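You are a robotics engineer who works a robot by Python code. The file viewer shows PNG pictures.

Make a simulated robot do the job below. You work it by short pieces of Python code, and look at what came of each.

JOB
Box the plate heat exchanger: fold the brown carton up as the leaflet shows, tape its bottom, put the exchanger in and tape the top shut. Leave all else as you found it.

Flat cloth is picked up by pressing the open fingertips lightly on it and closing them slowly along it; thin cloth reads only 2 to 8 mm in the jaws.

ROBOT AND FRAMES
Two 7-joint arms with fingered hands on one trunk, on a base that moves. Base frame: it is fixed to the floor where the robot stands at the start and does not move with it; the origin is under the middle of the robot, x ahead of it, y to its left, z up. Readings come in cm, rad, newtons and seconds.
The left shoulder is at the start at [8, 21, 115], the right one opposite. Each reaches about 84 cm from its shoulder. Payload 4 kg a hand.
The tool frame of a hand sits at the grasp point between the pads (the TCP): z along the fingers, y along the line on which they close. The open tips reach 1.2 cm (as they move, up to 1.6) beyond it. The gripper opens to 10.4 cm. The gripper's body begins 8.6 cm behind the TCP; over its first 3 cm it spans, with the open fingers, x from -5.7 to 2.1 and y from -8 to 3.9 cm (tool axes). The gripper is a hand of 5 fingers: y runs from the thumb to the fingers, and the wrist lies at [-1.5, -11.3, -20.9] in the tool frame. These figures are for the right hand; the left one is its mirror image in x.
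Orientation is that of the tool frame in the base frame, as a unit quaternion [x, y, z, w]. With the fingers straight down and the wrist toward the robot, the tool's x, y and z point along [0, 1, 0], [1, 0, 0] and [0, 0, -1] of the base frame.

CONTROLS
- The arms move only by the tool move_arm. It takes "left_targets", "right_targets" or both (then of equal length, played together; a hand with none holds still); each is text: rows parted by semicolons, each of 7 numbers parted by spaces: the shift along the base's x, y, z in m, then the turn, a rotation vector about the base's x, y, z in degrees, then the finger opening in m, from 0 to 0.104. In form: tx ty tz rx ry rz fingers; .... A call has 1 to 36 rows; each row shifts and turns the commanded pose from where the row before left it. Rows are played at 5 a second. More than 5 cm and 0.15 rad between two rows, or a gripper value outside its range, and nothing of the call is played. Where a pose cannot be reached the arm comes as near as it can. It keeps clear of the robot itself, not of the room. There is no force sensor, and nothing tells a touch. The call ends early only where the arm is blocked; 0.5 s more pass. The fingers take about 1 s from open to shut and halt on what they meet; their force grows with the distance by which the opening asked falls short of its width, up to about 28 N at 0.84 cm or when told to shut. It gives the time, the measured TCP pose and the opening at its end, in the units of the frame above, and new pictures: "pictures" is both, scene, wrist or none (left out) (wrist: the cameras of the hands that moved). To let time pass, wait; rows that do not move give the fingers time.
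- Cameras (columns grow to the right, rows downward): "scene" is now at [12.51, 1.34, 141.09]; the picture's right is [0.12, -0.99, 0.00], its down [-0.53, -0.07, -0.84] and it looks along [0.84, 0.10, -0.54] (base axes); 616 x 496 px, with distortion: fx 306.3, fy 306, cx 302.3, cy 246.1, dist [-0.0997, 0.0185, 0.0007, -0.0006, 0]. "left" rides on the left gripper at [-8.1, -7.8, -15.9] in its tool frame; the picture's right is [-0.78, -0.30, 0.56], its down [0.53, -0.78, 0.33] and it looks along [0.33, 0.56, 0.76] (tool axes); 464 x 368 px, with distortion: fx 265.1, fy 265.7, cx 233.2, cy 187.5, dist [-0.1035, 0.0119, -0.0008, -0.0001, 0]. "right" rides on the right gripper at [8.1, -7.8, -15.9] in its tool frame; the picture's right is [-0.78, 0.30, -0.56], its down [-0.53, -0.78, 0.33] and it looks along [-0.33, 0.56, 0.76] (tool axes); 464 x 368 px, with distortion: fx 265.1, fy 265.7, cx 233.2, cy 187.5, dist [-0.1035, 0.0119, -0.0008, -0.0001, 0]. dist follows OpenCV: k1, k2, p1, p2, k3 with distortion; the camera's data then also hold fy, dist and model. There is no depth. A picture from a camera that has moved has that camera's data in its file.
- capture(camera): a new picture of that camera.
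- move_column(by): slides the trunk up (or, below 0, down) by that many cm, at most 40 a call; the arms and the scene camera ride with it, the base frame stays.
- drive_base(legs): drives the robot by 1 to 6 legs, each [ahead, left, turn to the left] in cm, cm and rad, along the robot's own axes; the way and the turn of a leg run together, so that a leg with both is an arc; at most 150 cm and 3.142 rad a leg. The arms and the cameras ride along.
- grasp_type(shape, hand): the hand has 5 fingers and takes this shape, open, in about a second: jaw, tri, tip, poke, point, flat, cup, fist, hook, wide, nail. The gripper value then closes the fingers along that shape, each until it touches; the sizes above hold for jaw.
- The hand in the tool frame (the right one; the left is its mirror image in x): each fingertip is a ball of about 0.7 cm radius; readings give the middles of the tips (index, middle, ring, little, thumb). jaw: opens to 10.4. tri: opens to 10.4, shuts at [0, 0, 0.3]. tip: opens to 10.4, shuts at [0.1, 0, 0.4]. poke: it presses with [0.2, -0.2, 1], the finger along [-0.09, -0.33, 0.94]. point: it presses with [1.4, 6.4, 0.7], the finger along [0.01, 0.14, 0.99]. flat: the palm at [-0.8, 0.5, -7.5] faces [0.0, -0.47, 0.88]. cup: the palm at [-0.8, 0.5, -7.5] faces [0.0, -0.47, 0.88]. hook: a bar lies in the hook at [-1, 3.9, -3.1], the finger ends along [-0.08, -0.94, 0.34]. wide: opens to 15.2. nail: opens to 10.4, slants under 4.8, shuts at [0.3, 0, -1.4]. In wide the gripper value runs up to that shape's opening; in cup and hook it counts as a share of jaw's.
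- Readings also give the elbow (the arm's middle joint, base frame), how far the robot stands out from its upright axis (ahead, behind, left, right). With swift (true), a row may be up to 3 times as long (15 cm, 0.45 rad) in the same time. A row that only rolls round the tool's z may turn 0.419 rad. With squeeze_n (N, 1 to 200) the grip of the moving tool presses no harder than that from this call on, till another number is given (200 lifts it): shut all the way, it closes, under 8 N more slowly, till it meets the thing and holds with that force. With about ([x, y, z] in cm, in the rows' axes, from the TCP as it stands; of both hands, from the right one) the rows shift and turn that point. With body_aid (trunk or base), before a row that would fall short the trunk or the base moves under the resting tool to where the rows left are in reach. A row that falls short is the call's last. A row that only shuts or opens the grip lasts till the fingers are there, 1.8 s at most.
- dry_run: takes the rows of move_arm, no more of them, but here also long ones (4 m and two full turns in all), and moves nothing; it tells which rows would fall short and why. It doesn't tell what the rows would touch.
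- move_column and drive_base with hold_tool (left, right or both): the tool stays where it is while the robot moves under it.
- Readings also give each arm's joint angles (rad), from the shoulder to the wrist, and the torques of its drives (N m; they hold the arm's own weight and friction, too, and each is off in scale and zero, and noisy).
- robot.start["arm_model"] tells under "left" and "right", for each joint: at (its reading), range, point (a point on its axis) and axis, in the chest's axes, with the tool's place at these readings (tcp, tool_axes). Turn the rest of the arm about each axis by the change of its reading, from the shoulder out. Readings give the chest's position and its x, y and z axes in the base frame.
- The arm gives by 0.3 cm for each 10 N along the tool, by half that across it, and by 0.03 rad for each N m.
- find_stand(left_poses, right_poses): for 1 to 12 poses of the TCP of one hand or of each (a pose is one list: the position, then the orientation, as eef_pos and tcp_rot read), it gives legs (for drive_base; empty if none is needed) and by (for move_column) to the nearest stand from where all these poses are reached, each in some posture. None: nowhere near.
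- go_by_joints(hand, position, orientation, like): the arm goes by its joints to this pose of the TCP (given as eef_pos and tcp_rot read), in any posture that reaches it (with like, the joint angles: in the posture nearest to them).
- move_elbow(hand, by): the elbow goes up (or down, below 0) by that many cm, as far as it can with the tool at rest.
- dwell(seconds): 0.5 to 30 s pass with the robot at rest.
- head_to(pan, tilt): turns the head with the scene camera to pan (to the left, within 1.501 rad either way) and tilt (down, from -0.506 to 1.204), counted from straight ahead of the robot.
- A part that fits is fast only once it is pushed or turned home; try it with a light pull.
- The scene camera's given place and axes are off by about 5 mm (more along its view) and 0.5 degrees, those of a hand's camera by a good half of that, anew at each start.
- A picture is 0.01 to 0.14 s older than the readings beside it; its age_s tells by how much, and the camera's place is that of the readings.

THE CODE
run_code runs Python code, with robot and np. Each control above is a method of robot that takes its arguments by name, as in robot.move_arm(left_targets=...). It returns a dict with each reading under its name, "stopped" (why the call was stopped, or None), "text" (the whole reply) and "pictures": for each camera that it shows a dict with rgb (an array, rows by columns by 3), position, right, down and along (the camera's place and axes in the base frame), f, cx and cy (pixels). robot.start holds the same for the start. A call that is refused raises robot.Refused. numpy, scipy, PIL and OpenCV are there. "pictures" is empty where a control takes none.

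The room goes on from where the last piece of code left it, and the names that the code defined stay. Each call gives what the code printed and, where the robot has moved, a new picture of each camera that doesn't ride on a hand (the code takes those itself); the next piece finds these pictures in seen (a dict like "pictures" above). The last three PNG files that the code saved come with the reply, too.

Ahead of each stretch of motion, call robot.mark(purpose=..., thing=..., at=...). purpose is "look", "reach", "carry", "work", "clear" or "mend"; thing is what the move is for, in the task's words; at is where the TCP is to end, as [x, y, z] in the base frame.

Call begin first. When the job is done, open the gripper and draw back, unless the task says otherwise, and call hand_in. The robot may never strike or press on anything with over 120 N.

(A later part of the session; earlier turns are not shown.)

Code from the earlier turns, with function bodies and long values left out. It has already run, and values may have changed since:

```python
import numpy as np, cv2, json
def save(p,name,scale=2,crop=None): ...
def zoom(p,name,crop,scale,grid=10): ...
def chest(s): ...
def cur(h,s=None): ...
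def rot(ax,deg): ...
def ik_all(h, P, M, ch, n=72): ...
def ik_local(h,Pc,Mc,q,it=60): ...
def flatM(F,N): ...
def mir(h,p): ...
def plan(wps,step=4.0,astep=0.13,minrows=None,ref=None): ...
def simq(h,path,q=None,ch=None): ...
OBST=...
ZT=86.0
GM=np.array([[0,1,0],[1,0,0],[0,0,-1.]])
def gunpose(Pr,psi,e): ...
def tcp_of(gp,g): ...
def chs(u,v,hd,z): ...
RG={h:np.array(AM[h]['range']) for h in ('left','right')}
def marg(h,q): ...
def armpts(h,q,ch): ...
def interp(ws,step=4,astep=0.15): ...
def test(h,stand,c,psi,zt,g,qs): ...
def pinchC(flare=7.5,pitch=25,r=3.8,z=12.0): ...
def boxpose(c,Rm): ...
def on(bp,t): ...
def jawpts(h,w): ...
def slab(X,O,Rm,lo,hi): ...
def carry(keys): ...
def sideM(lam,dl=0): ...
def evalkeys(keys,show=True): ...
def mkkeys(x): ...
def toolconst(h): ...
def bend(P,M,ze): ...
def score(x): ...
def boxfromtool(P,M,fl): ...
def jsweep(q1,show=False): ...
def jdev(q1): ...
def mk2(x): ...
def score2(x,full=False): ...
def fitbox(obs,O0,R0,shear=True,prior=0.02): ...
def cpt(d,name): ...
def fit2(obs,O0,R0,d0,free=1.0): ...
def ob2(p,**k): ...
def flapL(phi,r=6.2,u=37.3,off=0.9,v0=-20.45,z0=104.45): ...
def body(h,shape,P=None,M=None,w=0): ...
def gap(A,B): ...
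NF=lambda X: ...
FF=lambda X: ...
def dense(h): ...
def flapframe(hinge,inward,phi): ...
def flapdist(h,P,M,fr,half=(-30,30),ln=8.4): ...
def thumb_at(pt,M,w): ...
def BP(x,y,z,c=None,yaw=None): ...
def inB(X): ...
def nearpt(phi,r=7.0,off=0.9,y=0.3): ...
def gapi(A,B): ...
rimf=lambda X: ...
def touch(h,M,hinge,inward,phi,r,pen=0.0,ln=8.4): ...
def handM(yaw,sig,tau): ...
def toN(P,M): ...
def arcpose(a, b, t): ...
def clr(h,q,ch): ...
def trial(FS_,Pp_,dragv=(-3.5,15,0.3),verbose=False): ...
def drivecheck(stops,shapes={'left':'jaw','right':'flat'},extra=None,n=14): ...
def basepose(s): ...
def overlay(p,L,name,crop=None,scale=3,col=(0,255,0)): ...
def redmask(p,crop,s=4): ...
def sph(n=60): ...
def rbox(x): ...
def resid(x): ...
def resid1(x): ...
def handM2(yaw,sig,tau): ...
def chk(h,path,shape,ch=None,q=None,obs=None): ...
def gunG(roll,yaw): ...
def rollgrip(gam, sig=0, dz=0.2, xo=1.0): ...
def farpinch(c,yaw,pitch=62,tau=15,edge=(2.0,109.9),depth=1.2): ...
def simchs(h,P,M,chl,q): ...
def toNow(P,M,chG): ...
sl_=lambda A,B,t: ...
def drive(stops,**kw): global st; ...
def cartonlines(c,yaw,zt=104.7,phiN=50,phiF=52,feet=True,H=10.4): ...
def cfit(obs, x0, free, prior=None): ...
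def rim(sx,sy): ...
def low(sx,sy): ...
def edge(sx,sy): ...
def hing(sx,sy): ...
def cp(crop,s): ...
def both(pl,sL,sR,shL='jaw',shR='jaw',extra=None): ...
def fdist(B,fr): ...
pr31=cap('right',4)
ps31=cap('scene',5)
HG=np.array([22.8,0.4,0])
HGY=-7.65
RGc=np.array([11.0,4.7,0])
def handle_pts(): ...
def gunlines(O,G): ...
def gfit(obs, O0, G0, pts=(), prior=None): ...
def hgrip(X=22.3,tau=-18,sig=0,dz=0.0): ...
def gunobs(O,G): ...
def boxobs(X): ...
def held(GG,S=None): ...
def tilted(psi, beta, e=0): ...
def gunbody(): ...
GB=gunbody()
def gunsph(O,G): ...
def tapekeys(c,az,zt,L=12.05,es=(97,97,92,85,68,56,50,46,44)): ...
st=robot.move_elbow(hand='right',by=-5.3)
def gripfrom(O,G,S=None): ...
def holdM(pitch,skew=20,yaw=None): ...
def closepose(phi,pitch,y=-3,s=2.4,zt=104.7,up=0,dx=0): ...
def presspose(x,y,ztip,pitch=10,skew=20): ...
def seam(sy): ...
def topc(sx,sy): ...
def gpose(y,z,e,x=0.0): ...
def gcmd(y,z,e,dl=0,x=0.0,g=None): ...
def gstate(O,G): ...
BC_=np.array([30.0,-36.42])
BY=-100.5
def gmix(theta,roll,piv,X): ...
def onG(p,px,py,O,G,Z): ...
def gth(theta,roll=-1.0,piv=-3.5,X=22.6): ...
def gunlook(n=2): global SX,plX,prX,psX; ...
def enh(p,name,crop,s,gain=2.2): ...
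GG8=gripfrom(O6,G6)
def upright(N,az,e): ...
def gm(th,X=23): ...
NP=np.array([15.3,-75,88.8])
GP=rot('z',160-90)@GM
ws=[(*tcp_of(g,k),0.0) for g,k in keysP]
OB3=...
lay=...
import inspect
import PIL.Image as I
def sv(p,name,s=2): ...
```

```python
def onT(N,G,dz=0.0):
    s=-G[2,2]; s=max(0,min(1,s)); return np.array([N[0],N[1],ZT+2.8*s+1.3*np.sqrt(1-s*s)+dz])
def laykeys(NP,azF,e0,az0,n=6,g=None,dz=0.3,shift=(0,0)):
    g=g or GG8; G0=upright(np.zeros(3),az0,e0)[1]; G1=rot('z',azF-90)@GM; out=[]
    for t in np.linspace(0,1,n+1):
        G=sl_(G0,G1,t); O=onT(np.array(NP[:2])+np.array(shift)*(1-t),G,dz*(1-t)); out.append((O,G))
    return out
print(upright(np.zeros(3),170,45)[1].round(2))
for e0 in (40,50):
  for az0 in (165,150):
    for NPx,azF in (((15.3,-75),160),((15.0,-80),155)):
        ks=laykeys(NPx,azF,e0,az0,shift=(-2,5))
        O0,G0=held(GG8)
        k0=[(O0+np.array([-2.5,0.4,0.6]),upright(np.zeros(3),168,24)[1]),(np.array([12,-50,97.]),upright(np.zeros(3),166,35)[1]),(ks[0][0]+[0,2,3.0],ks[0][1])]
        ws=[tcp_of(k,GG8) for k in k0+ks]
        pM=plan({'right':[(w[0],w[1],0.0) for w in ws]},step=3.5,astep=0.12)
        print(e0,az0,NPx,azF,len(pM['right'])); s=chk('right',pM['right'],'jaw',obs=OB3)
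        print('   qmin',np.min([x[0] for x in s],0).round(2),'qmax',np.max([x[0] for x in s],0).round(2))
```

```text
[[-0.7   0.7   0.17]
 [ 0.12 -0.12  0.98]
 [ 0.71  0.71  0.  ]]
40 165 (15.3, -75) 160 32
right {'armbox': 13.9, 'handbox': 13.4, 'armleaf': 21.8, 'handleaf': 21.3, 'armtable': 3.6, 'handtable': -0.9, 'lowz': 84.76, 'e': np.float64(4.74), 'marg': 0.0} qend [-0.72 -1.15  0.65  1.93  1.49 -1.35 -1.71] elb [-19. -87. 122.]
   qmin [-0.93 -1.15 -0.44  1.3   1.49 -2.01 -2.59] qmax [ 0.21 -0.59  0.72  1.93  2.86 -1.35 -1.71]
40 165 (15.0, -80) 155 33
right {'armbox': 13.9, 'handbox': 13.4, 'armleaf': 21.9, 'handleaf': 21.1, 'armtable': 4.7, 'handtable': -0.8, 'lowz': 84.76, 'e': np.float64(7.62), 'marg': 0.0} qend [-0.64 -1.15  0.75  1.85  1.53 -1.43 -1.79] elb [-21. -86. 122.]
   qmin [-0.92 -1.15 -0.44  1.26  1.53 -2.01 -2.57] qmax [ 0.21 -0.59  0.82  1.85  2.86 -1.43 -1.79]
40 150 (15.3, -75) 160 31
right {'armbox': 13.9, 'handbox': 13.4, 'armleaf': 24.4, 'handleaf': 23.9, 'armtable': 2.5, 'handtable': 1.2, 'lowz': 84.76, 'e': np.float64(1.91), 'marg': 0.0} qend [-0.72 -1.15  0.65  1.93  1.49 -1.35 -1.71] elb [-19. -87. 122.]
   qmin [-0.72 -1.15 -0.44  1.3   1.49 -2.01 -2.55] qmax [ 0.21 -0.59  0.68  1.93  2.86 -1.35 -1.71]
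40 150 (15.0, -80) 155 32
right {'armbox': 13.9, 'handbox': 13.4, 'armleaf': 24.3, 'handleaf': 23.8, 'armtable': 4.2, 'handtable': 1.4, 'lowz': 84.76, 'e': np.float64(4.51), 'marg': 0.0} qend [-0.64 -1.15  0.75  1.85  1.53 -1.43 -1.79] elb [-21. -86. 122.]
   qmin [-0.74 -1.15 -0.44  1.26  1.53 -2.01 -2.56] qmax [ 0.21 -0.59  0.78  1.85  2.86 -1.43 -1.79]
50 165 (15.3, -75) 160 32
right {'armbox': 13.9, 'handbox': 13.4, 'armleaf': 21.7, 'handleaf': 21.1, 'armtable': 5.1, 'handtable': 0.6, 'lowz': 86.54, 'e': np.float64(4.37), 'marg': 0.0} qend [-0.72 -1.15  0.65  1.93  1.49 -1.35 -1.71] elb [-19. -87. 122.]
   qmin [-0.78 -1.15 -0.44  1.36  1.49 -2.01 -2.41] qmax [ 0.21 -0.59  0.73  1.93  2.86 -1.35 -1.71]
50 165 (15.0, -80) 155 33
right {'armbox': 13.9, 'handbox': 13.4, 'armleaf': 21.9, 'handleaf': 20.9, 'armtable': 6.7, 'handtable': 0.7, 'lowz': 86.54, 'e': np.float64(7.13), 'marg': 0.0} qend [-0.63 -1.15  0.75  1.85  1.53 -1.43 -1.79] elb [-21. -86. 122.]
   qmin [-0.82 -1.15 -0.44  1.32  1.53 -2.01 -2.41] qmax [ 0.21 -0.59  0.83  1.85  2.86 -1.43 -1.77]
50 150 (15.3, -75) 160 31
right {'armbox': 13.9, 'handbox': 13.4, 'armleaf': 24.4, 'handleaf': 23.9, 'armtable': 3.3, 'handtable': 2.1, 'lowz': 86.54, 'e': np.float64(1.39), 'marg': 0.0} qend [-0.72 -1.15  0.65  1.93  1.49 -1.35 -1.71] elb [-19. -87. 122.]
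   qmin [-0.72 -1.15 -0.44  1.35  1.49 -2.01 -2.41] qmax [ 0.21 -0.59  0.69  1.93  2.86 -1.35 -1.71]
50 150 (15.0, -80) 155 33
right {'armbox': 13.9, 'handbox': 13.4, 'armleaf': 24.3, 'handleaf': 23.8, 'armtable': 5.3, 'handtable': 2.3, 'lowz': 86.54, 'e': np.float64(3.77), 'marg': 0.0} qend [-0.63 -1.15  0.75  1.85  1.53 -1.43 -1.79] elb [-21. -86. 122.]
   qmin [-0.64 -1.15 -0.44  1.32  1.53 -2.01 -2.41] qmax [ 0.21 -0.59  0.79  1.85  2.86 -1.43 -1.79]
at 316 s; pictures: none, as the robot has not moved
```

```python
def hookg(X=22.3,Fh=1.4,Nh=-5.0,roll=0):
    Rh=rot('z',HGY); M=Rh@rot('u',roll)@flatM([0,0,1],[0,1,0]); hp=HG+Rh@[X-HG[0],0,0]
    t=np.array([-1.5,0.882*Fh-0.471*Nh,0.471*Fh+0.882*Nh]); return hp-M@t,M
GH=hookg(); print(GH)
def NPfor(v,azF,cl=1.2):
    G=rot('z',azF-90)@GM; pts=np.array([[19.4,4.2,0],[19.4,-3,0]]); u=-cl-(pts@G.T)[:,0].max(); return np.array([u,v,88.8]),G
res=[]
ch=chest(st); O0,G0=held(GG8)
for v in (-68,-76,-84,-92):
  for azF in (120,135,150):
    NPx,Gx=NPfor(v,azF)
    for e0,daz in ((45,0),(45,-15)):
        az0=azF+daz
        ks=laykeys(NPx,azF,e0,az0,shift=(0,0))
        mid=(O0+ks[0][0])/2; mid[2]=97; mid[0]=min(mid[0],12.5)
        k0=[(O0+np.array([-2.5,0.4,0.6]),upright(np.zeros(3),168,24)[1]),(mid,upright(np.zeros(3),(168+az0)/2,37)[1]),(ks[0][0]+[0,1,3.0],ks[0][1])]
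        ws=[tcp_of(k,GG8) for k in k0+ks]
        pM=plan({'right':[(w[0],w[1],0.0) for w in ws]},step=3.5,astep=0.12)
        s=simq('right',pM['right'])
        Q=np.array([x[0] for x in s]); mg=np.minimum(Q-RG['right'][:,0],RG['right'][:,1]-Q).min(0)
        butt=min(np.linalg.norm((lambda og:(og[0]+og[1]@[29.3,-0.5,0]))(held(GG8,p[:2]))[:2]-ch[0][:2]) for p in pM['right'])
        print(v,azF,az0,'NP',NPx.round(1),'CoM u %.1f'%(NPx+Gx@[11.5,3.6,0])[0],'e %.1f'%max(x[1] for x in s),'marg',mg.round(2),'butt %.1f'%butt,'qend',Q[-1].round(2))
```

```text
(array([21.48,  5.62, -1.4 ]), array([[-0.99, -0.06,  0.12],
       [ 0.13, -0.47,  0.87],
       [ 0.  ,  0.88,  0.47]]))
-68 120 120 NP [  4.9 -68.   88.8] CoM u 2.2 e 0.0 marg [1.53 0.   2.13 0.44 0.1  0.   0.39] butt 10.5 qend [ 0.23 -1.02 -0.    2.13  0.88 -1.11 -1.33]
-68 120 105 NP [  4.9 -68.   88.8] CoM u 2.2 e 0.0 marg [1.4  0.   2.13 0.44 0.11 0.08 0.3 ] butt 10.5 qend [ 0.22 -1.02 -0.    2.13  0.88 -1.1  -1.33]
-68 135 135 NP [  9.5 -68.   88.8] CoM u 4.0 e 0.0 marg [1.17 0.01 2.13 0.46 0.08 0.   0.58] butt 9.0 qend [-0.69 -1.04  0.23  2.11  1.14 -0.79 -1.05]
-68 135 120 NP [  9.5 -68.   88.8] CoM u 4.0 e 0.0 marg [1.53 0.08 2.13 0.46 0.17 0.07 0.54] butt 9.0 qend [-0.32 -0.96  0.21  2.11  1.06 -1.08 -1.22]
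-68 150 150 NP [ 13.5 -68.   88.8] CoM u 5.3 e 0.8 marg [0.9  0.   2.07 0.5  0.   0.   0.59] butt 11.1 qend [-0.97 -1.12  0.4   2.06  1.39 -0.87 -1.25]
-68 150 135 NP [ 13.5 -68.   88.8] CoM u 5.3 e 0.0 marg [1.44 0.19 2.07 0.5  0.19 0.01 0.58] butt 11.2 qend [-0.43 -0.91  0.41  2.06  1.16 -1.35 -1.41]
-76 120 120 NP [  4.9 -76.   88.8] CoM u 2.2 e 2.1 marg [1.64 0.   2.09 0.48 0.   0.   0.52] butt 11.3 qend [-0.05 -1.1   0.33  2.08  1.25 -1.1  -1.44]
-76 120 105 NP [  4.9 -76.   88.8] CoM u 2.2 e 0.0 marg [1.47 0.   2.13 0.48 0.   0.02 0.46] butt 11.3 qend [-0.07 -1.11  0.33  2.08  1.26 -1.08 -1.43]
-76 135 135 NP [  9.5 -76.   88.8] CoM u 4.0 e 2.8 marg [1.44 0.   1.99 0.53 0.   0.   0.58] butt 12.1 qend [-0.42 -1.13  0.46  2.04  1.39 -1.11 -1.47]
-76 135 120 NP [  9.5 -76.   88.8] CoM u 4.0 e 0.0 marg [1.43 0.   2.04 0.53 0.   0.   0.55] butt 13.2 qend [-0.44 -1.14  0.46  2.04  1.4  -1.09 -1.47]
-76 150 150 NP [ 13.5 -76.   88.8] CoM u 5.3 e 4.7 marg [1.23 0.   1.87 0.6  0.   0.   0.59] butt 10.3 qend [-0.63 -1.15  0.59  1.97  1.48 -1.25 -1.62]
-76 150 135 NP [ 13.5 -76.   88.8] CoM u 5.3 e 1.4 marg [1.23 0.   1.92 0.6  0.   0.   0.58] butt 12.1 qend [-0.63 -1.15  0.59  1.97  1.49 -1.25 -1.62]
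-84 120 120 NP [  4.9 -84.   88.8] CoM u 2.2 e 4.5 marg [1.63 0.   1.86 0.61 0.   0.   0.55] butt 11.6 qend [-0.15 -1.15  0.61  1.96  1.51 -1.23 -1.6 ]
-84 120 105 NP [  4.9 -84.   88.8] CoM u 2.2 e 1.1 marg [1.41 0.   1.91 0.61 0.   0.   0.5 ] butt 13.8 qend [-0.15 -1.15  0.61  1.96  1.51 -1.23 -1.6 ]
-84 135 135 NP [  9.5 -84.   88.8] CoM u 4.0 e 5.9 marg [1.42 0.   1.73 0.67 0.   0.   0.58] butt 11.4 qend [-0.37 -1.15  0.7   1.89  1.54 -1.35 -1.7 ]
-84 135 120 NP [  9.5 -84.   88.8] CoM u 4.0 e 2.2 marg [1.5  0.   1.82 0.67 0.   0.   0.56] butt 13.1 qend [-0.37 -1.15  0.7   1.89  1.54 -1.35 -1.7 ]
-84 150 150 NP [ 13.5 -84.   88.8] CoM u 5.3 e 8.3 marg [1.15 0.   1.59 0.76 0.   0.   0.59] butt 9.9 qend [-0.55 -1.15  0.8   1.8   1.55 -1.49 -1.85]
-84 150 135 NP [ 13.5 -84.   88.8] CoM u 5.3 e 4.3 marg [1.29 0.   1.66 0.76 0.   0.   0.58] butt 11.2 qend [-0.55 -1.15  0.8   1.8   1.55 -1.49 -1.85]
-92 120 120 NP [  4.9 -92.   88.8] CoM u 2.2 e 6.2 marg [1.57 0.   1.52 0.76 0.   0.   0.56] butt 11.1 qend [-0.24 -1.15  0.84  1.77  1.66 -1.4  -1.74]
-92 120 105 NP [  4.9 -92.   88.8] CoM u 2.2 e 2.2 marg [1.52 0.   1.6  0.77 0.   0.   0.52] butt 12.8 qend [-0.24 -1.15  0.84  1.77  1.66 -1.4  -1.74]
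-92 135 135 NP [  9.5 -92.   88.8] CoM u 4.0 e 8.4 marg [1.3  0.   1.4  0.76 0.   0.   0.59] butt 10.9 qend [-0.42 -1.15  0.91  1.68  1.64 -1.52 -1.87]
-92 135 120 NP [  9.5 -92.   88.8] CoM u 4.0 e 4.1 marg [1.43 0.   1.48 0.76 0.   0.   0.57] butt 12.2 qend [-0.42 -1.15  0.91  1.68  1.64 -1.52 -1.87]
-92 150 150 NP [ 13.5 -92.   88.8] CoM u 5.3 e 11.4 marg [1.13 0.   1.27 0.76 0.   0.   0.59] butt 9.7 qend [-0.59 -1.15  0.98  1.57  1.6  -1.65 -2.05]
-92 150 135 NP [ 13.5 -92.   88.8] CoM u 5.3 e 6.8 marg [1.13 0.   1.34 0.76 0.   0.   0.59] butt 10.6 qend [-0.59 -1.15  0.98  1.57  1.6  -1.65 -2.05]
at 316 s; pictures: none, as the robot has not moved
```

```python
O0,G0=held(GG8); gstate(O0,G0)
def gridG(O,G,z,xs=range(-2,6),ys=range(-2,6)):
    L=[[O+G@[x,ys[0],z],O+G@[x,ys[-1],z]] for x in xs]+[[O+G@[xs[0],y,z],O+G@[xs[-1],y,z]] for y in ys]; return L
overlay(plX,gunlines(O0,G0)+[[O0+G0@[0,0,2.5],O0+G0@[0,3,2.5]],[O0+G0@[0,0,-2.5],O0+G0@[0,3,-2.5]],[O0+G0@[0,0,2.5],O0+G0@[3,0,2.5]]],'l.png',(270,20,360,130),9)
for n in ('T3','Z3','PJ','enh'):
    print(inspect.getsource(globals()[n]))
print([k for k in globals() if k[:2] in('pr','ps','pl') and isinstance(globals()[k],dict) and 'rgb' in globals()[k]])
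zoom(ps31,'s.png',(0,0,616,496),2,0); zoom(pr31,'r.png',(0,0,464,368),2,0)
```

```text
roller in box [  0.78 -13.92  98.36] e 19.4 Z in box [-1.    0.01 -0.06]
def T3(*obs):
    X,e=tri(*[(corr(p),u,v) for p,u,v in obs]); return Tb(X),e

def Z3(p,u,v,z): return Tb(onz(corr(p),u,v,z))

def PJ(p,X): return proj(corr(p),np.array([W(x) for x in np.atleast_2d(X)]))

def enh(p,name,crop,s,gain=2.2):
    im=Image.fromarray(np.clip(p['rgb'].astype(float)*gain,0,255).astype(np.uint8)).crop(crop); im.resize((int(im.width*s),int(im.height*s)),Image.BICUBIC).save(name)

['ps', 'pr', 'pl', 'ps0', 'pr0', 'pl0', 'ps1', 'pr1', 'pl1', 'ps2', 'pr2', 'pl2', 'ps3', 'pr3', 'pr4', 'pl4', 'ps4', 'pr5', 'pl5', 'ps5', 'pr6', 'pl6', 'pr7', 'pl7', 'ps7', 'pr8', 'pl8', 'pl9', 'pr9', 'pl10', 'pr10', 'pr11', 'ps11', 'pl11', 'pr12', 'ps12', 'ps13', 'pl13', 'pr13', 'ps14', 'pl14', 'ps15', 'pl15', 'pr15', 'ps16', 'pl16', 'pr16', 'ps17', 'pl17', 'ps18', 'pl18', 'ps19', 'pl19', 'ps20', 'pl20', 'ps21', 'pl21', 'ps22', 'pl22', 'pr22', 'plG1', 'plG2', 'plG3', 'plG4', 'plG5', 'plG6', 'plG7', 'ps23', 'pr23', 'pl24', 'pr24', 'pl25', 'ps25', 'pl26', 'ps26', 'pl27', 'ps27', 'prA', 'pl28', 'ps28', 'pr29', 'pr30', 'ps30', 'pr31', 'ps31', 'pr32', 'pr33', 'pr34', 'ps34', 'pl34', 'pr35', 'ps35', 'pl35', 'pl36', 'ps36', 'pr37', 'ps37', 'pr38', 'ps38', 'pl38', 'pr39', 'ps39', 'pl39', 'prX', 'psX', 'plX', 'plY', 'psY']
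at 316 s; pictures: l.png, s.png, r.png
```

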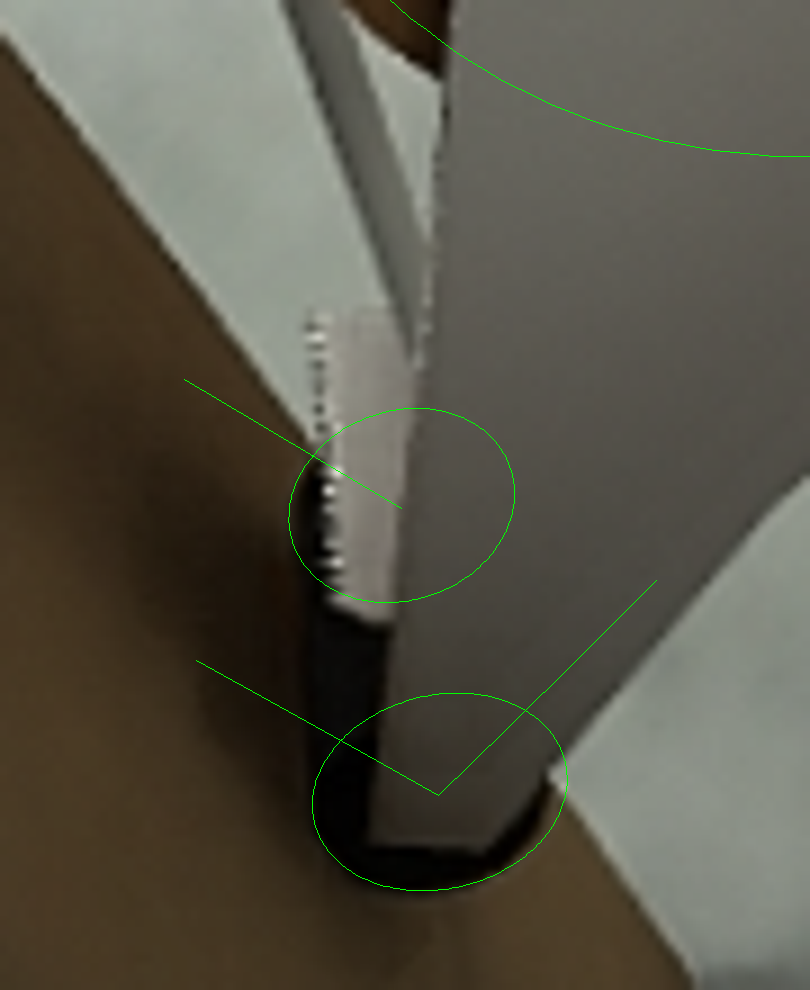

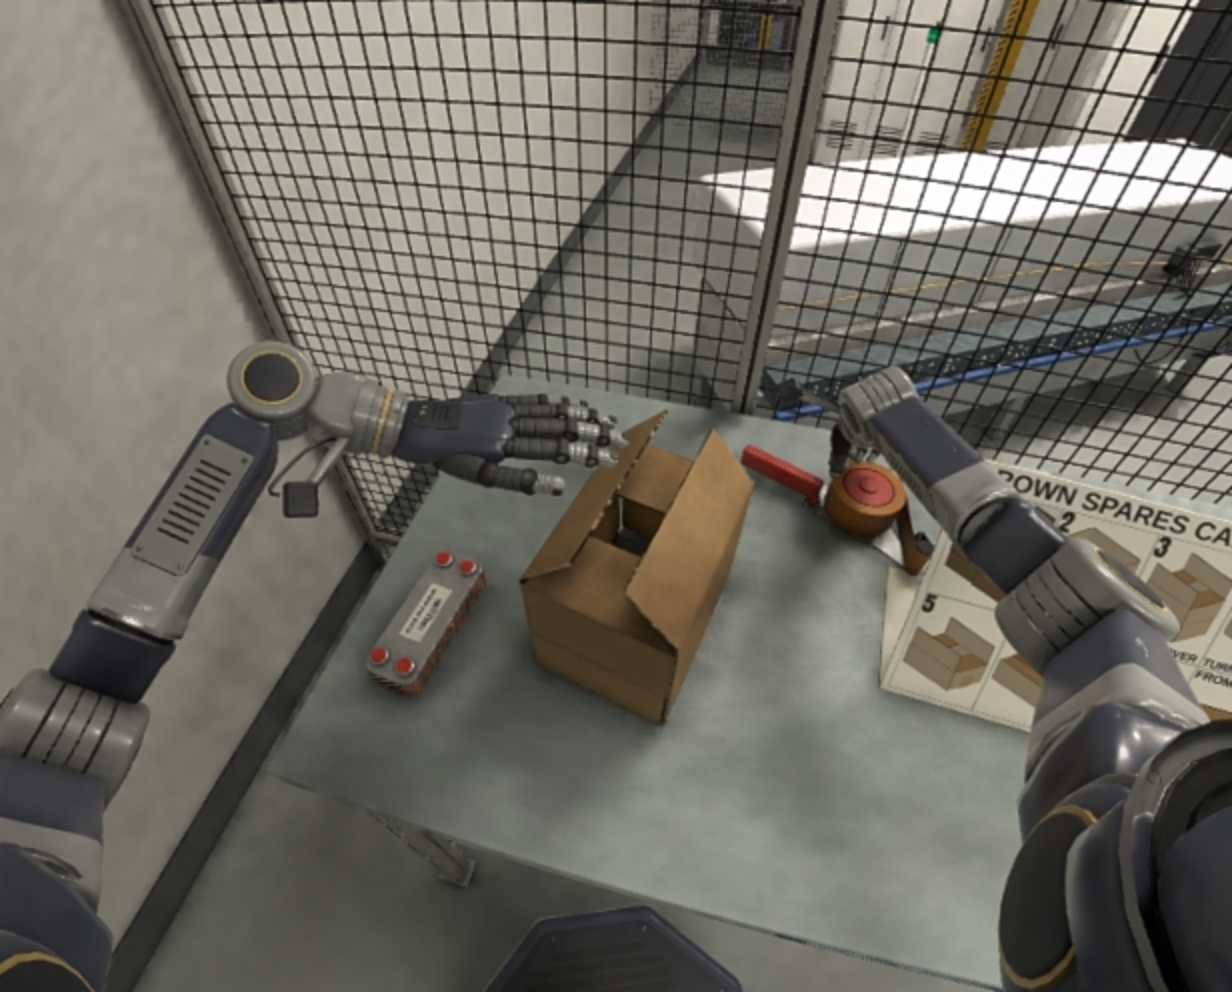

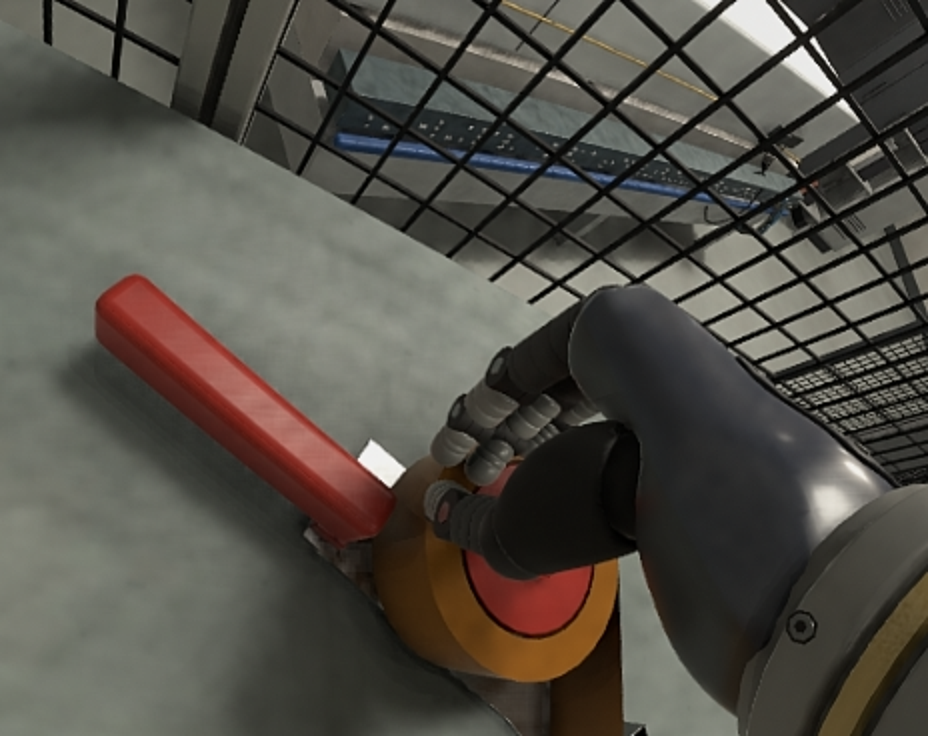

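```python
def passkeys(zt=104.8,eF=96,eN=20,cut=55):
    r=1.25; yw=12.2
    return [(yw+r,zt-5.8,eF),(yw+r,zt-0.5,eF-2),(yw+0.88,zt+0.88,eF-12),(yw-1,zt+r,eF-24),(4,zt+r,58),(-4,zt+r,46),(-yw+1,zt+r,eN+14),(-yw-0.88,zt+0.88,eN+6),(-yw-r,zt-0.5,eN),(-yw-r,zt-5.8,eN),(-yw-r,zt-5.8,cut)]
def passpath(g,keys,bc=None,by=None):
    bc=BC_ if bc is None else bc; by=BY if by is None else by; out=[]
    for y,z,e in keys:
        N=np.r_[np.array(bc[:2]),0]+rot('z',by)@[0,y,z]; out.append(tcp_of(gunpose(N,by+90,e),g))
    return [out[0]]+interp(out,4,0.15)
def uniq(qs,tol=0.6):
    o=[]
    for q in qs:
        if all(np.abs(q-p).max()>tol for p in o): o.append(q)
    return o
pp=passpath(GH,passkeys()); print(len(pp),BC_,BY)
ch=chest(st)
for q0 in uniq(ik_all('right',*pp[0],ch,n=60)):
    s=simq('right',pp,q0,ch); Q=np.array([x[0] for x in s]); mg=np.minimum(Q-RG['right'][:,0],RG['right'][:,1]-Q).min(0)
    print('q0',q0.round(2),'qend',Q[-1].round(2),'e %.1f'%max(x[1] for x in s),'marg',mg.round(2),'elb',s[0][2].round(0),s[-1][2].round(0))
for i in (0,10,-6,-1): print(pp[i][0].round(1),'wrist',(pp[i][0]+pp[i][1]@[-1.5,-11.3,-20.9]).round(1))
```

```text
28 [ 30.   -36.42] -100.5
q0 [ 0.76  1.85 -2.42  1.49  1.8   0.8  -1.42] qend [ 1.87  0.71 -2.57  2.37  1.07 -0.05 -3.  ] e 18.5 marg [0.   0.14 0.   0.   0.79 0.43 0.  ] elb [ 20. -75. 142.] [ -5. -83. 111.]
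q0 [-0.5   1.29  1.7   1.49  0.28 -1.61  2.97] qend [-1.87  1.35  2.57  2.24  1.15 -1.67  1.89] e 8.1 marg [0.   0.75 0.   0.26 1.49 0.01 0.  ] elb [ 12. -39. 125.] [-25. -40. 128.]
q0 [-0.19  0.63  0.69  1.49 -2.15  1.18  0.4 ] qend [-0.1  -0.8  -0.48  2.2  -0.8   0.44 -1.79] e 0.0 marg [1.14 0.25 1.88 0.26 0.63 0.77 0.51] elb [  8. -53. 108.] [-25. -74. 113.]
q0 [ 0.39  0.54 -0.16  1.49 -1.87  0.88  0.56] qend [ 0.15 -0.91 -0.54  2.2  -1.13  0.62 -1.54] e 0.0 marg [1.47 0.14 2.01 0.26 0.89 0.81 0.62] elb [  8. -63. 106.] [-29. -69. 116.]
q0 [ 0.59  0.57 -0.45  1.49  1.36 -0.77 -2.54] qend [ 1.87  0.71 -2.57  2.37  1.07 -0.05 -3.  ] e 18.5 marg [0.  1.2 0.  0.  1.5 1.2 0. ] elb [  9. -67. 107.] [ -5. -83. 111.]
q0 [ 0.98  0.84 -1.16  1.49 -1.38  0.41  0.61] qend [ 0.38  1.03 -2.57  2.2  -1.33 -1.69 -0.44] e 3.5 marg [0.   1.12 0.   0.26 0.47 0.01 2.01] elb [ 12. -77. 112.] [ 21. -64. 119.]
q0 [-0.14  1.9   2.53  1.49  2.61  1.51 -0.87] qend [-1.    2.06  2.57  2.54  2.86  2.01 -1.89] e 17.1 marg [0.61 0.01 0.   0.   0.   0.   0.44] elb [ 18. -48. 144.] [ -1. -37. 148.]
q0 [ 1.06  1.14 -1.54  1.49  2.83 -0.16  3.  ] qend [ 0.38  1.03 -2.57  2.2   1.81  1.69  2.7 ] e 3.5 marg [0.   0.9  0.   0.27 0.   0.01 0.  ] elb [ 14. -82. 120.] [ 21. -64. 119.]
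q0 [-0.13  1.9   2.54  1.49 -0.54 -1.51  2.26] qend [-1.87  1.35  2.57  2.24  1.15 -1.67  1.89] e 8.1 marg [0.   0.06 0.   0.26 1.49 0.   0.71] elb [ 18. -48. 144.] [-25. -40. 128.]
q0 [ 1.06  1.23 -1.63  1.49 -2.83 -0.16  2.46] qend [ 0.38  1.03 -2.57  2.2  -1.33 -1.69 -0.44] e 3.5 marg [0.   0.82 0.   0.26 0.   0.01 0.49] elb [ 15. -82. 123.] [ 21. -64. 119.]
q0 [-0.47  0.94  1.3   1.49  0.65 -1.45 -3.  ] qend [ 1.87  0.71 -2.57  2.37  1.07 -0.05 -3.  ] e 18.5 marg [0.   1.15 0.   0.   1.59 0.51 0.  ] elb [  9. -43. 115.] [ -5. -83. 111.]
q0 [ 1.06  1.1  -1.49  1.49 -0.59  0.18  0.09] qend [ 0.38  1.03 -2.57  2.2  -1.33 -1.69 -0.44] e 3.5 marg [0.19 0.89 0.   0.26 1.05 0.01 2.01] elb [ 14. -81. 119.] [ 21. -64. 119.]
q0 [ 0.88  1.72 -2.21  1.49 -1.5  -0.63  1.68] qend [ 0.38  1.03 -2.57  2.2  -1.33 -1.69 -0.44] e 3.5 marg [0.88 0.31 0.   0.26 1.2  0.01 1.32] elb [ 20. -78. 138.] [ 21. -64. 119.]
q0 [ 1.05  1.35 -1.76  1.49 -2.2  -0.23  1.95] qend [ 0.38  1.03 -2.57  2.2  -1.33 -1.69 -0.44] e 3.5 marg [0.   0.74 0.   0.26 0.   0.01 1.04] elb [ 16. -82. 126.] [ 21. -64. 119.]
q0 [ 1.05  1.31 -1.72  1.49  0.81  0.21 -1.09] qend [ 1.87  0.71 -2.57  2.37  1.07 -0.05 -3.  ] e 18.5 marg [0.   0.76 0.   0.   1.79 1.62 0.  ] elb [ 16. -82. 125.] [ -5. -83. 111.]
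[ 50.7 -41.7 119.8] wrist [ 34.1 -58.8 120.9]
[ 27.2 -37.3 127.2] wrist [ 12.7 -54.8 120. ]
[ -1.4 -32.  111.6] wrist [ -9.2 -50.7  99.1]
[  8.9 -33.9 119.8] wrist [ -5.2 -51.5 112. ]
at 316 s; pictures: none, as the robot has not moved
```

```python
def mgs(h,s):
    Q=np.array([x[0] for x in s]); return np.minimum(Q-RG[h][:,0],RG[h][:,1]-Q).min(0)
def buttd(path,g,ch): return min(np.linalg.norm((lambda og:(og[0]+og[1]@[29.3,-0.5,0]))(held(g,p[:2]))[:2]-ch[0][:2]) for p in path)
chN=chest(st); qR=np.array(st['right_joint angles']); qL=np.array(st['left_joint angles']); PL,ML=cur('left')
print('left wrist',(PL+ML@mir('left',[-1.5,-11.3,-20.9])).round(1))
for stand in ((-28,-46,21.5),(-30,-42,10),(-31,-40,0),(-32,-38,-10),(-34,-44,0)):
    ch=chs(*stand,132.7)
    qq,e=ik_local('left',ch[1].T@(PL-ch[0]),ch[1].T@ML,qL); print(stand,'left',qq.round(2),round(e,1))
    Pr,Mr=cur('right'); Pn=ch[0]+ch[1]@chN[1].T@(Pr-chN[0]); Mn=ch[1]@chN[1].T@Mr; On,Gn=held(GG8,(Pn,Mn)); print('  nose after',On.round(1),Gn[:,0].round(2))
    for v in (-52,-60,-68):
      for azF in (140,155,170):
        NPx,Gx=NPfor(v,azF); az0=azF-5
        ks=laykeys(NPx,azF,45,az0)
        ws=[(Pn,Mn)]+[tcp_of(k,GG8) for k in [(ks[0][0]+[0,1,3.0],ks[0][1])]+ks]
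        pa=interp(ws); s=simq('right',pa,qR,ch)
        Ph,Mh=tcp_of((NPx,Gx),GH); best=max(ik_all('right',Ph,Mh,ch,n=14),key=lambda q:marg('right',q)-(q[5]<0)*5-(abs(q[2])>1.5)*5,default=None)
        print('   ',v,azF,'e %.1f'%max(x[1] for x in s),mgs('right',s).round(2),'butt %.1f'%buttd(pa,GG8,ch),'qend',s[-1][0].round(2),'hook',None if best is None else best.round(2))
```

```text
left wrist [ 22.5  -4.4 116.8]
(-28, -46, 21.5) left [ 0.23  1.14 -1.03  0.53  1.87 -1.44 -1.73] 0.0
  nose after [  8.5 -34.9  98.3] [-0.92  0.2   0.33]
    -52 140 e 0.0 [1.41 0.46 2.24 0.61 0.42 0.33 0.59] butt 19.9 qend [-0.12 -0.33 -0.2   1.9   0.68 -1.3  -0.83] hook [ 0.92 -1.14 -0.78  1.98  2.75  0.85 -0.98]
    -52 155 e 0.0 [1.51 0.61 2.27 0.66 0.48 0.22 0.66] butt 16.9 qend [-0.18 -0.28  0.01  1.87  0.79 -1.59 -1.11] hook [ 1.08 -1.15 -0.61  2.09 -0.14 -1.08  1.53]
    -52 170 e 0.0 [1.57 0.64 2.28 0.73 0.53 0.02 0.71] butt 16.3 qend [-0.15 -0.22  0.14  1.83  0.78 -1.89 -1.4 ] hook [ 0.01 -0.65 -0.17  2.15 -2.86  1.29 -1.09]
    -60 140 e 0.0 [1.47 0.44 2.28 0.56 0.37 0.19 0.62] butt 16.8 qend [-0.22 -0.49  0.14  1.99  0.85 -1.39 -1.04] hook [ 0.92 -1.15 -0.5   2.14 -0.04 -0.94  1.81]
    -60 155 e 0.0 [1.56 0.58 2.16 0.63 0.42 0.04 0.66] butt 16.0 qend [-0.24 -0.41  0.32  1.93  0.89 -1.71 -1.31] hook [ 1.43 -1.15 -0.33  2.2   0.06 -1.31  0.97]
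    -60 170 e 0.0 [0.75 0.47 1.65 0.7  0.25 0.   0.7 ] butt 17.0 qend [-1.12 -0.68  0.87  1.86  1.28 -1.56 -1.34] hook [ 0.32 -0.76  0.06  2.19 -2.66  1.43 -1.59]
    -68 140 e 0.0 [1.54 0.45 2.05 0.57 0.29 0.05 0.63] butt 16.6 qend [-0.3  -0.62  0.46  2.    1.05 -1.49 -1.24] hook [ 0.88 -1.05 -0.18  2.22 -2.84  1.13 -1.55]
    -68 155 e 0.0 [1.   0.36 1.74 0.65 0.19 0.   0.67] butt 16.3 qend [-0.86 -0.79  0.78  1.92  1.33 -1.44 -1.33] hook [ 0.36 -0.88  0.15  2.21 -2.58  1.28 -1.49]
    -68 170 e 1.9 [0.54 0.   1.61 0.74 0.   0.   0.7 ] butt 15.7 qend [-1.33 -1.15  0.78  1.82  1.71 -1.21 -1.56] hook [ 0.03 -0.81  0.52  2.13 -2.34  1.45 -1.69]
(-30, -42, 10) left [ 0.51  1.03 -1.05  0.82  1.79 -1.37 -1.57] 0.0
  nose after [  8.  -38.4  98.3] [-0.86  0.38  0.33]
    -52 140 e 0.0 [1.46 0.6  2.23 0.7  0.48 0.35 0.64] butt 20.1 qend [-0.14 -0.19 -0.2   1.81  0.73 -1.45 -0.93] hook [ 1.03 -1.13 -0.8   1.97  2.81  0.97 -1.27]
    -52 155 e 0.0 [1.53 0.65 2.26 0.78 0.53 0.2  0.7 ] butt 17.9 qend [-0.1  -0.12 -0.08  1.75  0.77 -1.75 -1.21] hook [-1.42 -0.51  0.49  2.05 -2.86  1.17 -0.11]
    -52 170 e 0.0 [1.35 0.68 2.13 0.87 0.58 0.   0.74] butt 19.0 qend [-0.51 -0.05  0.44  1.69  0.75 -2.01 -1.48] hook [ 1.6  -1.09 -0.66  2.07  2.82  1.49 -2.4 ]
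    -60 140 e 0.0 [1.5  0.6  2.27 0.66 0.45 0.2  0.65] butt 18.2 qend [-0.18 -0.29  0.12  1.88  0.82 -1.62 -1.15] hook [ 1.22 -1.15 -0.56  2.12 -0.09 -1.13  1.41]
    -60 155 e 0.0 [1.55 0.64 2.25 0.76 0.52 0.01 0.7 ] butt 18.6 qend [-0.09 -0.18  0.2   1.8   0.77 -1.93 -1.43] hook [ 0.26 -0.63 -0.21  2.14 -2.85  1.37 -1.24]
    -60 170 e 0.0 [0.22 0.36 1.32 0.86 0.25 0.   0.73] butt 18.0 qend [-1.64 -0.79  1.1   1.71  1.48 -1.5  -1.37] hook [ 0.22 -0.5   0.07  2.09 -2.67  1.62 -1.62]
    -68 140 e 0.0 [1.54 0.59 2.06 0.69 0.42 0.04 0.66] butt 18.1 qend [-0.19 -0.32  0.44  1.87  0.89 -1.81 -1.36] hook [ 0.49 -0.76 -0.18  2.18 -2.85  1.28 -1.26]
    -68 155 e 0.0 [0.61 0.45 1.46 0.8  0.27 0.   0.69] butt 17.7 qend [-1.26 -0.7   1.05  1.77  1.38 -1.56 -1.35] hook [ 0.23 -0.61  0.17  2.13 -2.61  1.5  -1.49]
    -68 170 e 2.0 [0.2  0.   1.31 0.91 0.   0.   0.73] butt 17.2 qend [-1.67 -1.15  0.92  1.66  1.83 -1.3  -1.62] hook [ 0.07 -0.45  0.51  2.03 -2.51  1.75 -1.83]
(-31, -40, 0) left [ 0.77  0.96 -1.07  1.    1.74 -1.36 -1.49] 0.0
  nose after [  7.1 -43.   98.3] [-0.78  0.52  0.33]
    -52 140 e 0.0 [1.49 0.66 2.21 0.8  0.51 0.38 0.67] butt 20.2 qend [-0.1  -0.05 -0.32  1.7   0.76 -1.52 -0.97] hook [ 1.1  -1.13 -0.86  1.92  2.76  1.04 -1.42]
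    -52 155 e 0.0 [1.55 0.69 2.23 0.91 0.55 0.21 0.73] butt 18.8 qend [-0.02  0.02 -0.29  1.63  0.79 -1.79 -1.24] hook [-0.78 -0.29  0.12  1.98 -2.86  1.33 -0.61]
    -52 170 e 0.0 [1.45 0.71 1.89 0.96 0.59 0.   0.76] butt 19.5 qend [ 0.42  0.13 -0.68  1.55  0.81 -2.01 -1.48] hook [ 0.27 -0.33 -0.42  1.98 -2.85  1.6  -1.39]
    -60 140 e 0.0 [1.51 0.65 2.26 0.77 0.51 0.22 0.69] butt 19.3 qend [-0.09 -0.13 -0.04  1.76  0.78 -1.72 -1.19] hook [-1.58 -0.57  0.59  2.05 -2.86  1.13  0.07]
    -60 155 e 0.0 [1.53 0.68 2.27 0.89 0.57 0.01 0.73] butt 19.2 qend [ 0.04 -0.02 -0.06  1.67  0.73 -1.99 -1.46] hook [ 1.64 -1.09 -0.7   2.05  2.81  1.46 -2.33]
    -60 170 e 0.2 [0.   0.45 0.79 0.93 0.25 0.   0.76] butt 18.9 qend [-1.87 -0.41  1.57  1.57  1.13 -1.92 -1.5 ] hook [ 0.21 -0.32 -0.05  2.   -2.72  1.72 -1.64]
    -68 140 e 0.0 [1.52 0.64 2.24 0.8  0.51 0.05 0.69] butt 18.9 qend [-0.03 -0.12  0.2   1.76  0.77 -1.93 -1.41] hook [ 0.3  -0.55 -0.21  2.11 -2.86  1.39 -1.16]
    -68 155 e 0.0 [0.21 0.46 1.06 0.93 0.36 0.   0.72] butt 18.7 qend [-1.66 -0.69  1.25  1.64  1.43 -1.58 -1.35] hook [ 0.25 -0.41  0.04  2.05 -2.69  1.63 -1.52]
    -68 170 e 1.9 [0.   0.07 0.98 0.89 0.   0.   0.75] butt 18.4 qend [-1.87 -0.97  1.18  1.51  1.69 -1.54 -1.61] hook [ 0.19 -0.23  0.28  1.93 -2.67  1.87 -1.89]
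(-32, -38, -10) left [ 1.03  0.89 -1.08  1.14  1.68 -1.37 -1.43] 0.0
  nose after [  5.  -47.6  98.3] [-0.68  0.65  0.33]
    -52 140 e 0.0 [1.51 0.7  2.05 0.92 0.5  0.42 0.7 ] butt 20.7 qend [-0.05  0.1  -0.51  1.57  0.83 -1.55 -0.99] hook [ 1.16 -1.13 -0.93  1.85  2.7   1.1  -1.54]
    -52 155 e 0.0 [1.58 0.75 2.   1.   0.53 0.23 0.78] butt 19.9 qend [ 0.07  0.19 -0.57  1.48  0.89 -1.78 -1.23] hook [ 1.21 -0.91 -1.    1.88  2.83  1.42 -1.77]
    -52 170 e 0.0 [1.57 0.77 1.88 0.85 0.53 0.03 0.81] butt 20.1 qend [ 0.21  0.31 -0.69  1.38  0.92 -1.97 -1.48] hook [ 0.3  -0.16 -0.58  1.86 -2.8   1.66 -1.39]
    -60 140 e 0.0 [1.53 0.69 2.23 0.91 0.54 0.24 0.72] butt 20.2 qend [ 0.    0.03 -0.27  1.62  0.79 -1.77 -1.21] hook [-0.92 -0.28  0.25  1.97 -2.86  1.31 -0.51]
    -60 155 e 0.0 [1.54 0.71 2.19 0.96 0.57 0.02 0.75] butt 19.8 qend [ 0.17  0.15 -0.37  1.51  0.79 -1.98 -1.45] hook [ 1.46 -0.88 -0.92  1.95  2.85  1.58 -2.08]
    -60 170 e 0.0 [0.88 0.73 0.79 0.74 0.11 0.   0.78] butt 19.4 qend [ 0.8   0.88 -1.78  1.39  1.67 -1.53 -1.48] hook [ 0.21 -0.14 -0.21  1.87 -2.73  1.78 -1.64]
    -68 140 e 0.0 [1.5  0.67 2.26 0.95 0.56 0.05 0.71] butt 19.5 qend [ 0.12  0.04 -0.1   1.61  0.75 -1.96 -1.42] hook [ 1.61 -0.99 -0.8   2.01  2.84  1.48 -2.11]
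    -68 155 e 0.0 [0.66 0.69 1.13 0.87 0.4  0.   0.74] butt 19.3 qend [ 1.08  0.49 -1.44  1.47  1.22 -1.83 -1.43] hook [ 0.28 -0.22 -0.14  1.93 -2.74  1.7  -1.52]
    -68 170 e 2.5 [0.55 0.71 0.46 0.74 0.   0.   0.76] butt 19.1 qend [ 0.83  1.21 -2.11  1.32  2.06 -1.36 -1.75] hook [ 0.26 -0.05  0.03  1.79 -2.72  1.91 -1.89]
(-34, -44, 0) left [ 0.69  1.06 -1.02  0.73  1.8  -1.43 -1.64] 0.0
  nose after [  4.1 -47.   98.3] [-0.78  0.52  0.33]
    -52 140 e 0.0 [1.44 0.69 2.02 0.91 0.43 0.45 0.66] butt 21.9 qend [-0.03  0.12 -0.54  1.55  0.81 -1.43 -0.86] hook [ 1.19 -1.12 -1.    1.77  2.63  1.01 -1.3 ]
    -52 155 e 0.0 [1.54 0.71 2.02 0.98 0.49 0.33 0.72] butt 20.9 qend [ 0.07  0.19 -0.54  1.48  0.88 -1.67 -1.12] hook [ 1.33 -1.08 -0.96  1.85  2.72  1.25 -1.74]
    -52 170 e 0.0 [1.55 0.75 1.96 0.95 0.53 0.11 0.78] butt 20.4 qend [ 0.19  0.27 -0.6   1.41  0.91 -1.89 -1.37] hook [ 0.41 -0.19 -0.71  1.87 -2.86  1.58 -1.22]
    -60 140 e 0.0 [1.48 0.67 2.23 0.85 0.5  0.35 0.68] butt 20.5 qend [-0.02 -0.   -0.25  1.65  0.79 -1.64 -1.08] hook [ 1.28 -1.09 -0.86  1.94  2.8   1.16 -1.6 ]
    -60 155 e 0.0 [1.52 0.69 2.24 0.96 0.55 0.12 0.73] butt 19.9 qend [ 0.11  0.09 -0.28  1.56  0.79 -1.89 -1.34] hook [ 0.02 -0.28 -0.31  1.96 -2.86  1.46 -1.  ]
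    -60 170 e 0.0 [0.97 0.71 1.44 0.89 0.49 0.   0.76] butt 19.5 qend [ 0.81  0.33 -1.12  1.46  1.03 -1.95 -1.47] hook [ 0.29 -0.22 -0.3   1.92 -2.77  1.69 -1.48]
    -68 140 e 0.0 [1.49 0.65 2.26 0.86 0.51 0.16 0.69] butt 19.6 qend [ 0.03 -0.04 -0.01  1.68  0.77 -1.84 -1.29] hook [-0.26 -0.38 -0.03  2.03 -2.86  1.33 -0.75]
    -68 155 e 0.0 [0.49 0.67 1.32 0.94 0.58 0.   0.72] butt 19.3 qend [ 1.18  0.22 -1.25  1.56  0.95 -1.94 -1.43] hook [ 0.39 -0.33 -0.26  1.99 -2.8   1.6  -1.39]
    -68 170 e 4.0 [0.   0.44 0.73 0.8  0.   0.   0.74] butt 19.0 qend [-1.87 -0.49  1.65  1.46  1.19 -1.97 -1.52] hook [ 0.23 -0.17  0.06  1.9  -2.7   1.82 -1.73]
at 316 s; pictures: none, as the robot has not moved
```

```python
print([k for k in st.keys()]); print(st['text'][:1800])
print([k for k in robot.start.keys()])
```

```text
['stopped', 'text', 'time_s', 'left_eef_pos', 'left_tcp_rot', 'left_width', 'left_shape', 'left_fingertips', 'left_joint angles', 'left_joint torques', 'left_elbow', 'right_eef_pos', 'right_tcp_rot', 'right_width', 'right_shape', 'right_fingertips', 'right_joint angles', 'right_joint torques', 'right_elbow', "right joints allow a turn about the tool's z of", 'trunk travel left (down, up)', 'robot x, y, heading', 'stands out', 'chest position', 'chest axes', 'head pan, tilt', 'pictures']
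time_s: 315.5
left_eef_pos: [81.04, 25.17, 100.25]
left_tcp_rot: [0.955, 0.252, 0.077, 0.138]
left_width: 0.0
left_shape: flat
left_fingertips: [[-1.18, 9.67, -2.45], [1.13, 10.63, -1.93], [3.24, 9.79, -2.4], [5.47, 7.56, -3.63], [-3.96, 5.71, -4.66]]
left_joint angles: [0.539, 0.956, -1.122, 1.056, 1.772, -1.417, -1.524]
left_joint torques: [-0.11, 11.57, -0.08, 2.7, -1.02, 0.02, -0.03]
left_elbow: [44.3, 30.47, 114.75]
right_eef_pos: [56.03, 6.46, 106.81]
right_tcp_rot: [-0.276, 0.676, 0.68, -0.072]
right_width: 1.25
right_shape: jaw
right_fingertips: [[0.0, 1.63, 0.33], [-1.03, 1.11, 0.32], [-2.74, 0.51, -0.09], [-4.16, 1.2, -1.24], [0.26, -1.74, 0.24]]
right_joint angles: [0.206, -0.518, -0.379, 1.653, 1.974, -1.574, -2.375]
right_joint torques: [-0.22, -1.08, -0.88, 7.85, 1.33, -0.84, -0.25]
right_elbow: [53.4, -33.41, 107.59]
right joints allow a turn about the tool's z of: [2.967, -1.222]
trunk travel left (down, up): [-70.3, 13.7]
robot x, y, heading: [47.45, -13.86, 0.74]
stands out: [59.9, 27.0, 42.4, 28.6]
chest position: [47.41, -13.92, 132.77]
chest axes: [[0.7371, 0.6757, -0.0011], [-0.6757, 0.7371, -0.0006], [0.0004, 0.0011, 1.0]]
head pan, tilt: [-0.119, 0.85]
['stopped', 'text', 'time_s', 'left_eef_pos', 'left_tcp_rot', 'left_width', 'left_shape', 'left_fingertips', 'left_joint angles', 'left_joint torques', 'left_elbow', 'right_eef_pos', 'right_tcp_rot', 'right_width', 'right_shape', 'right_fingertips', 'right_joint angles', 'right_joint torques', 'right_elbow', 'trunk travel left (down, up)', 'robot x, y, heading', 'stands out', 'chest position', 'chest axes', 'head pan, tilt', 'pictures', 'arm_model']
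at 316 s; pictures: none, as the robot has not moved
```

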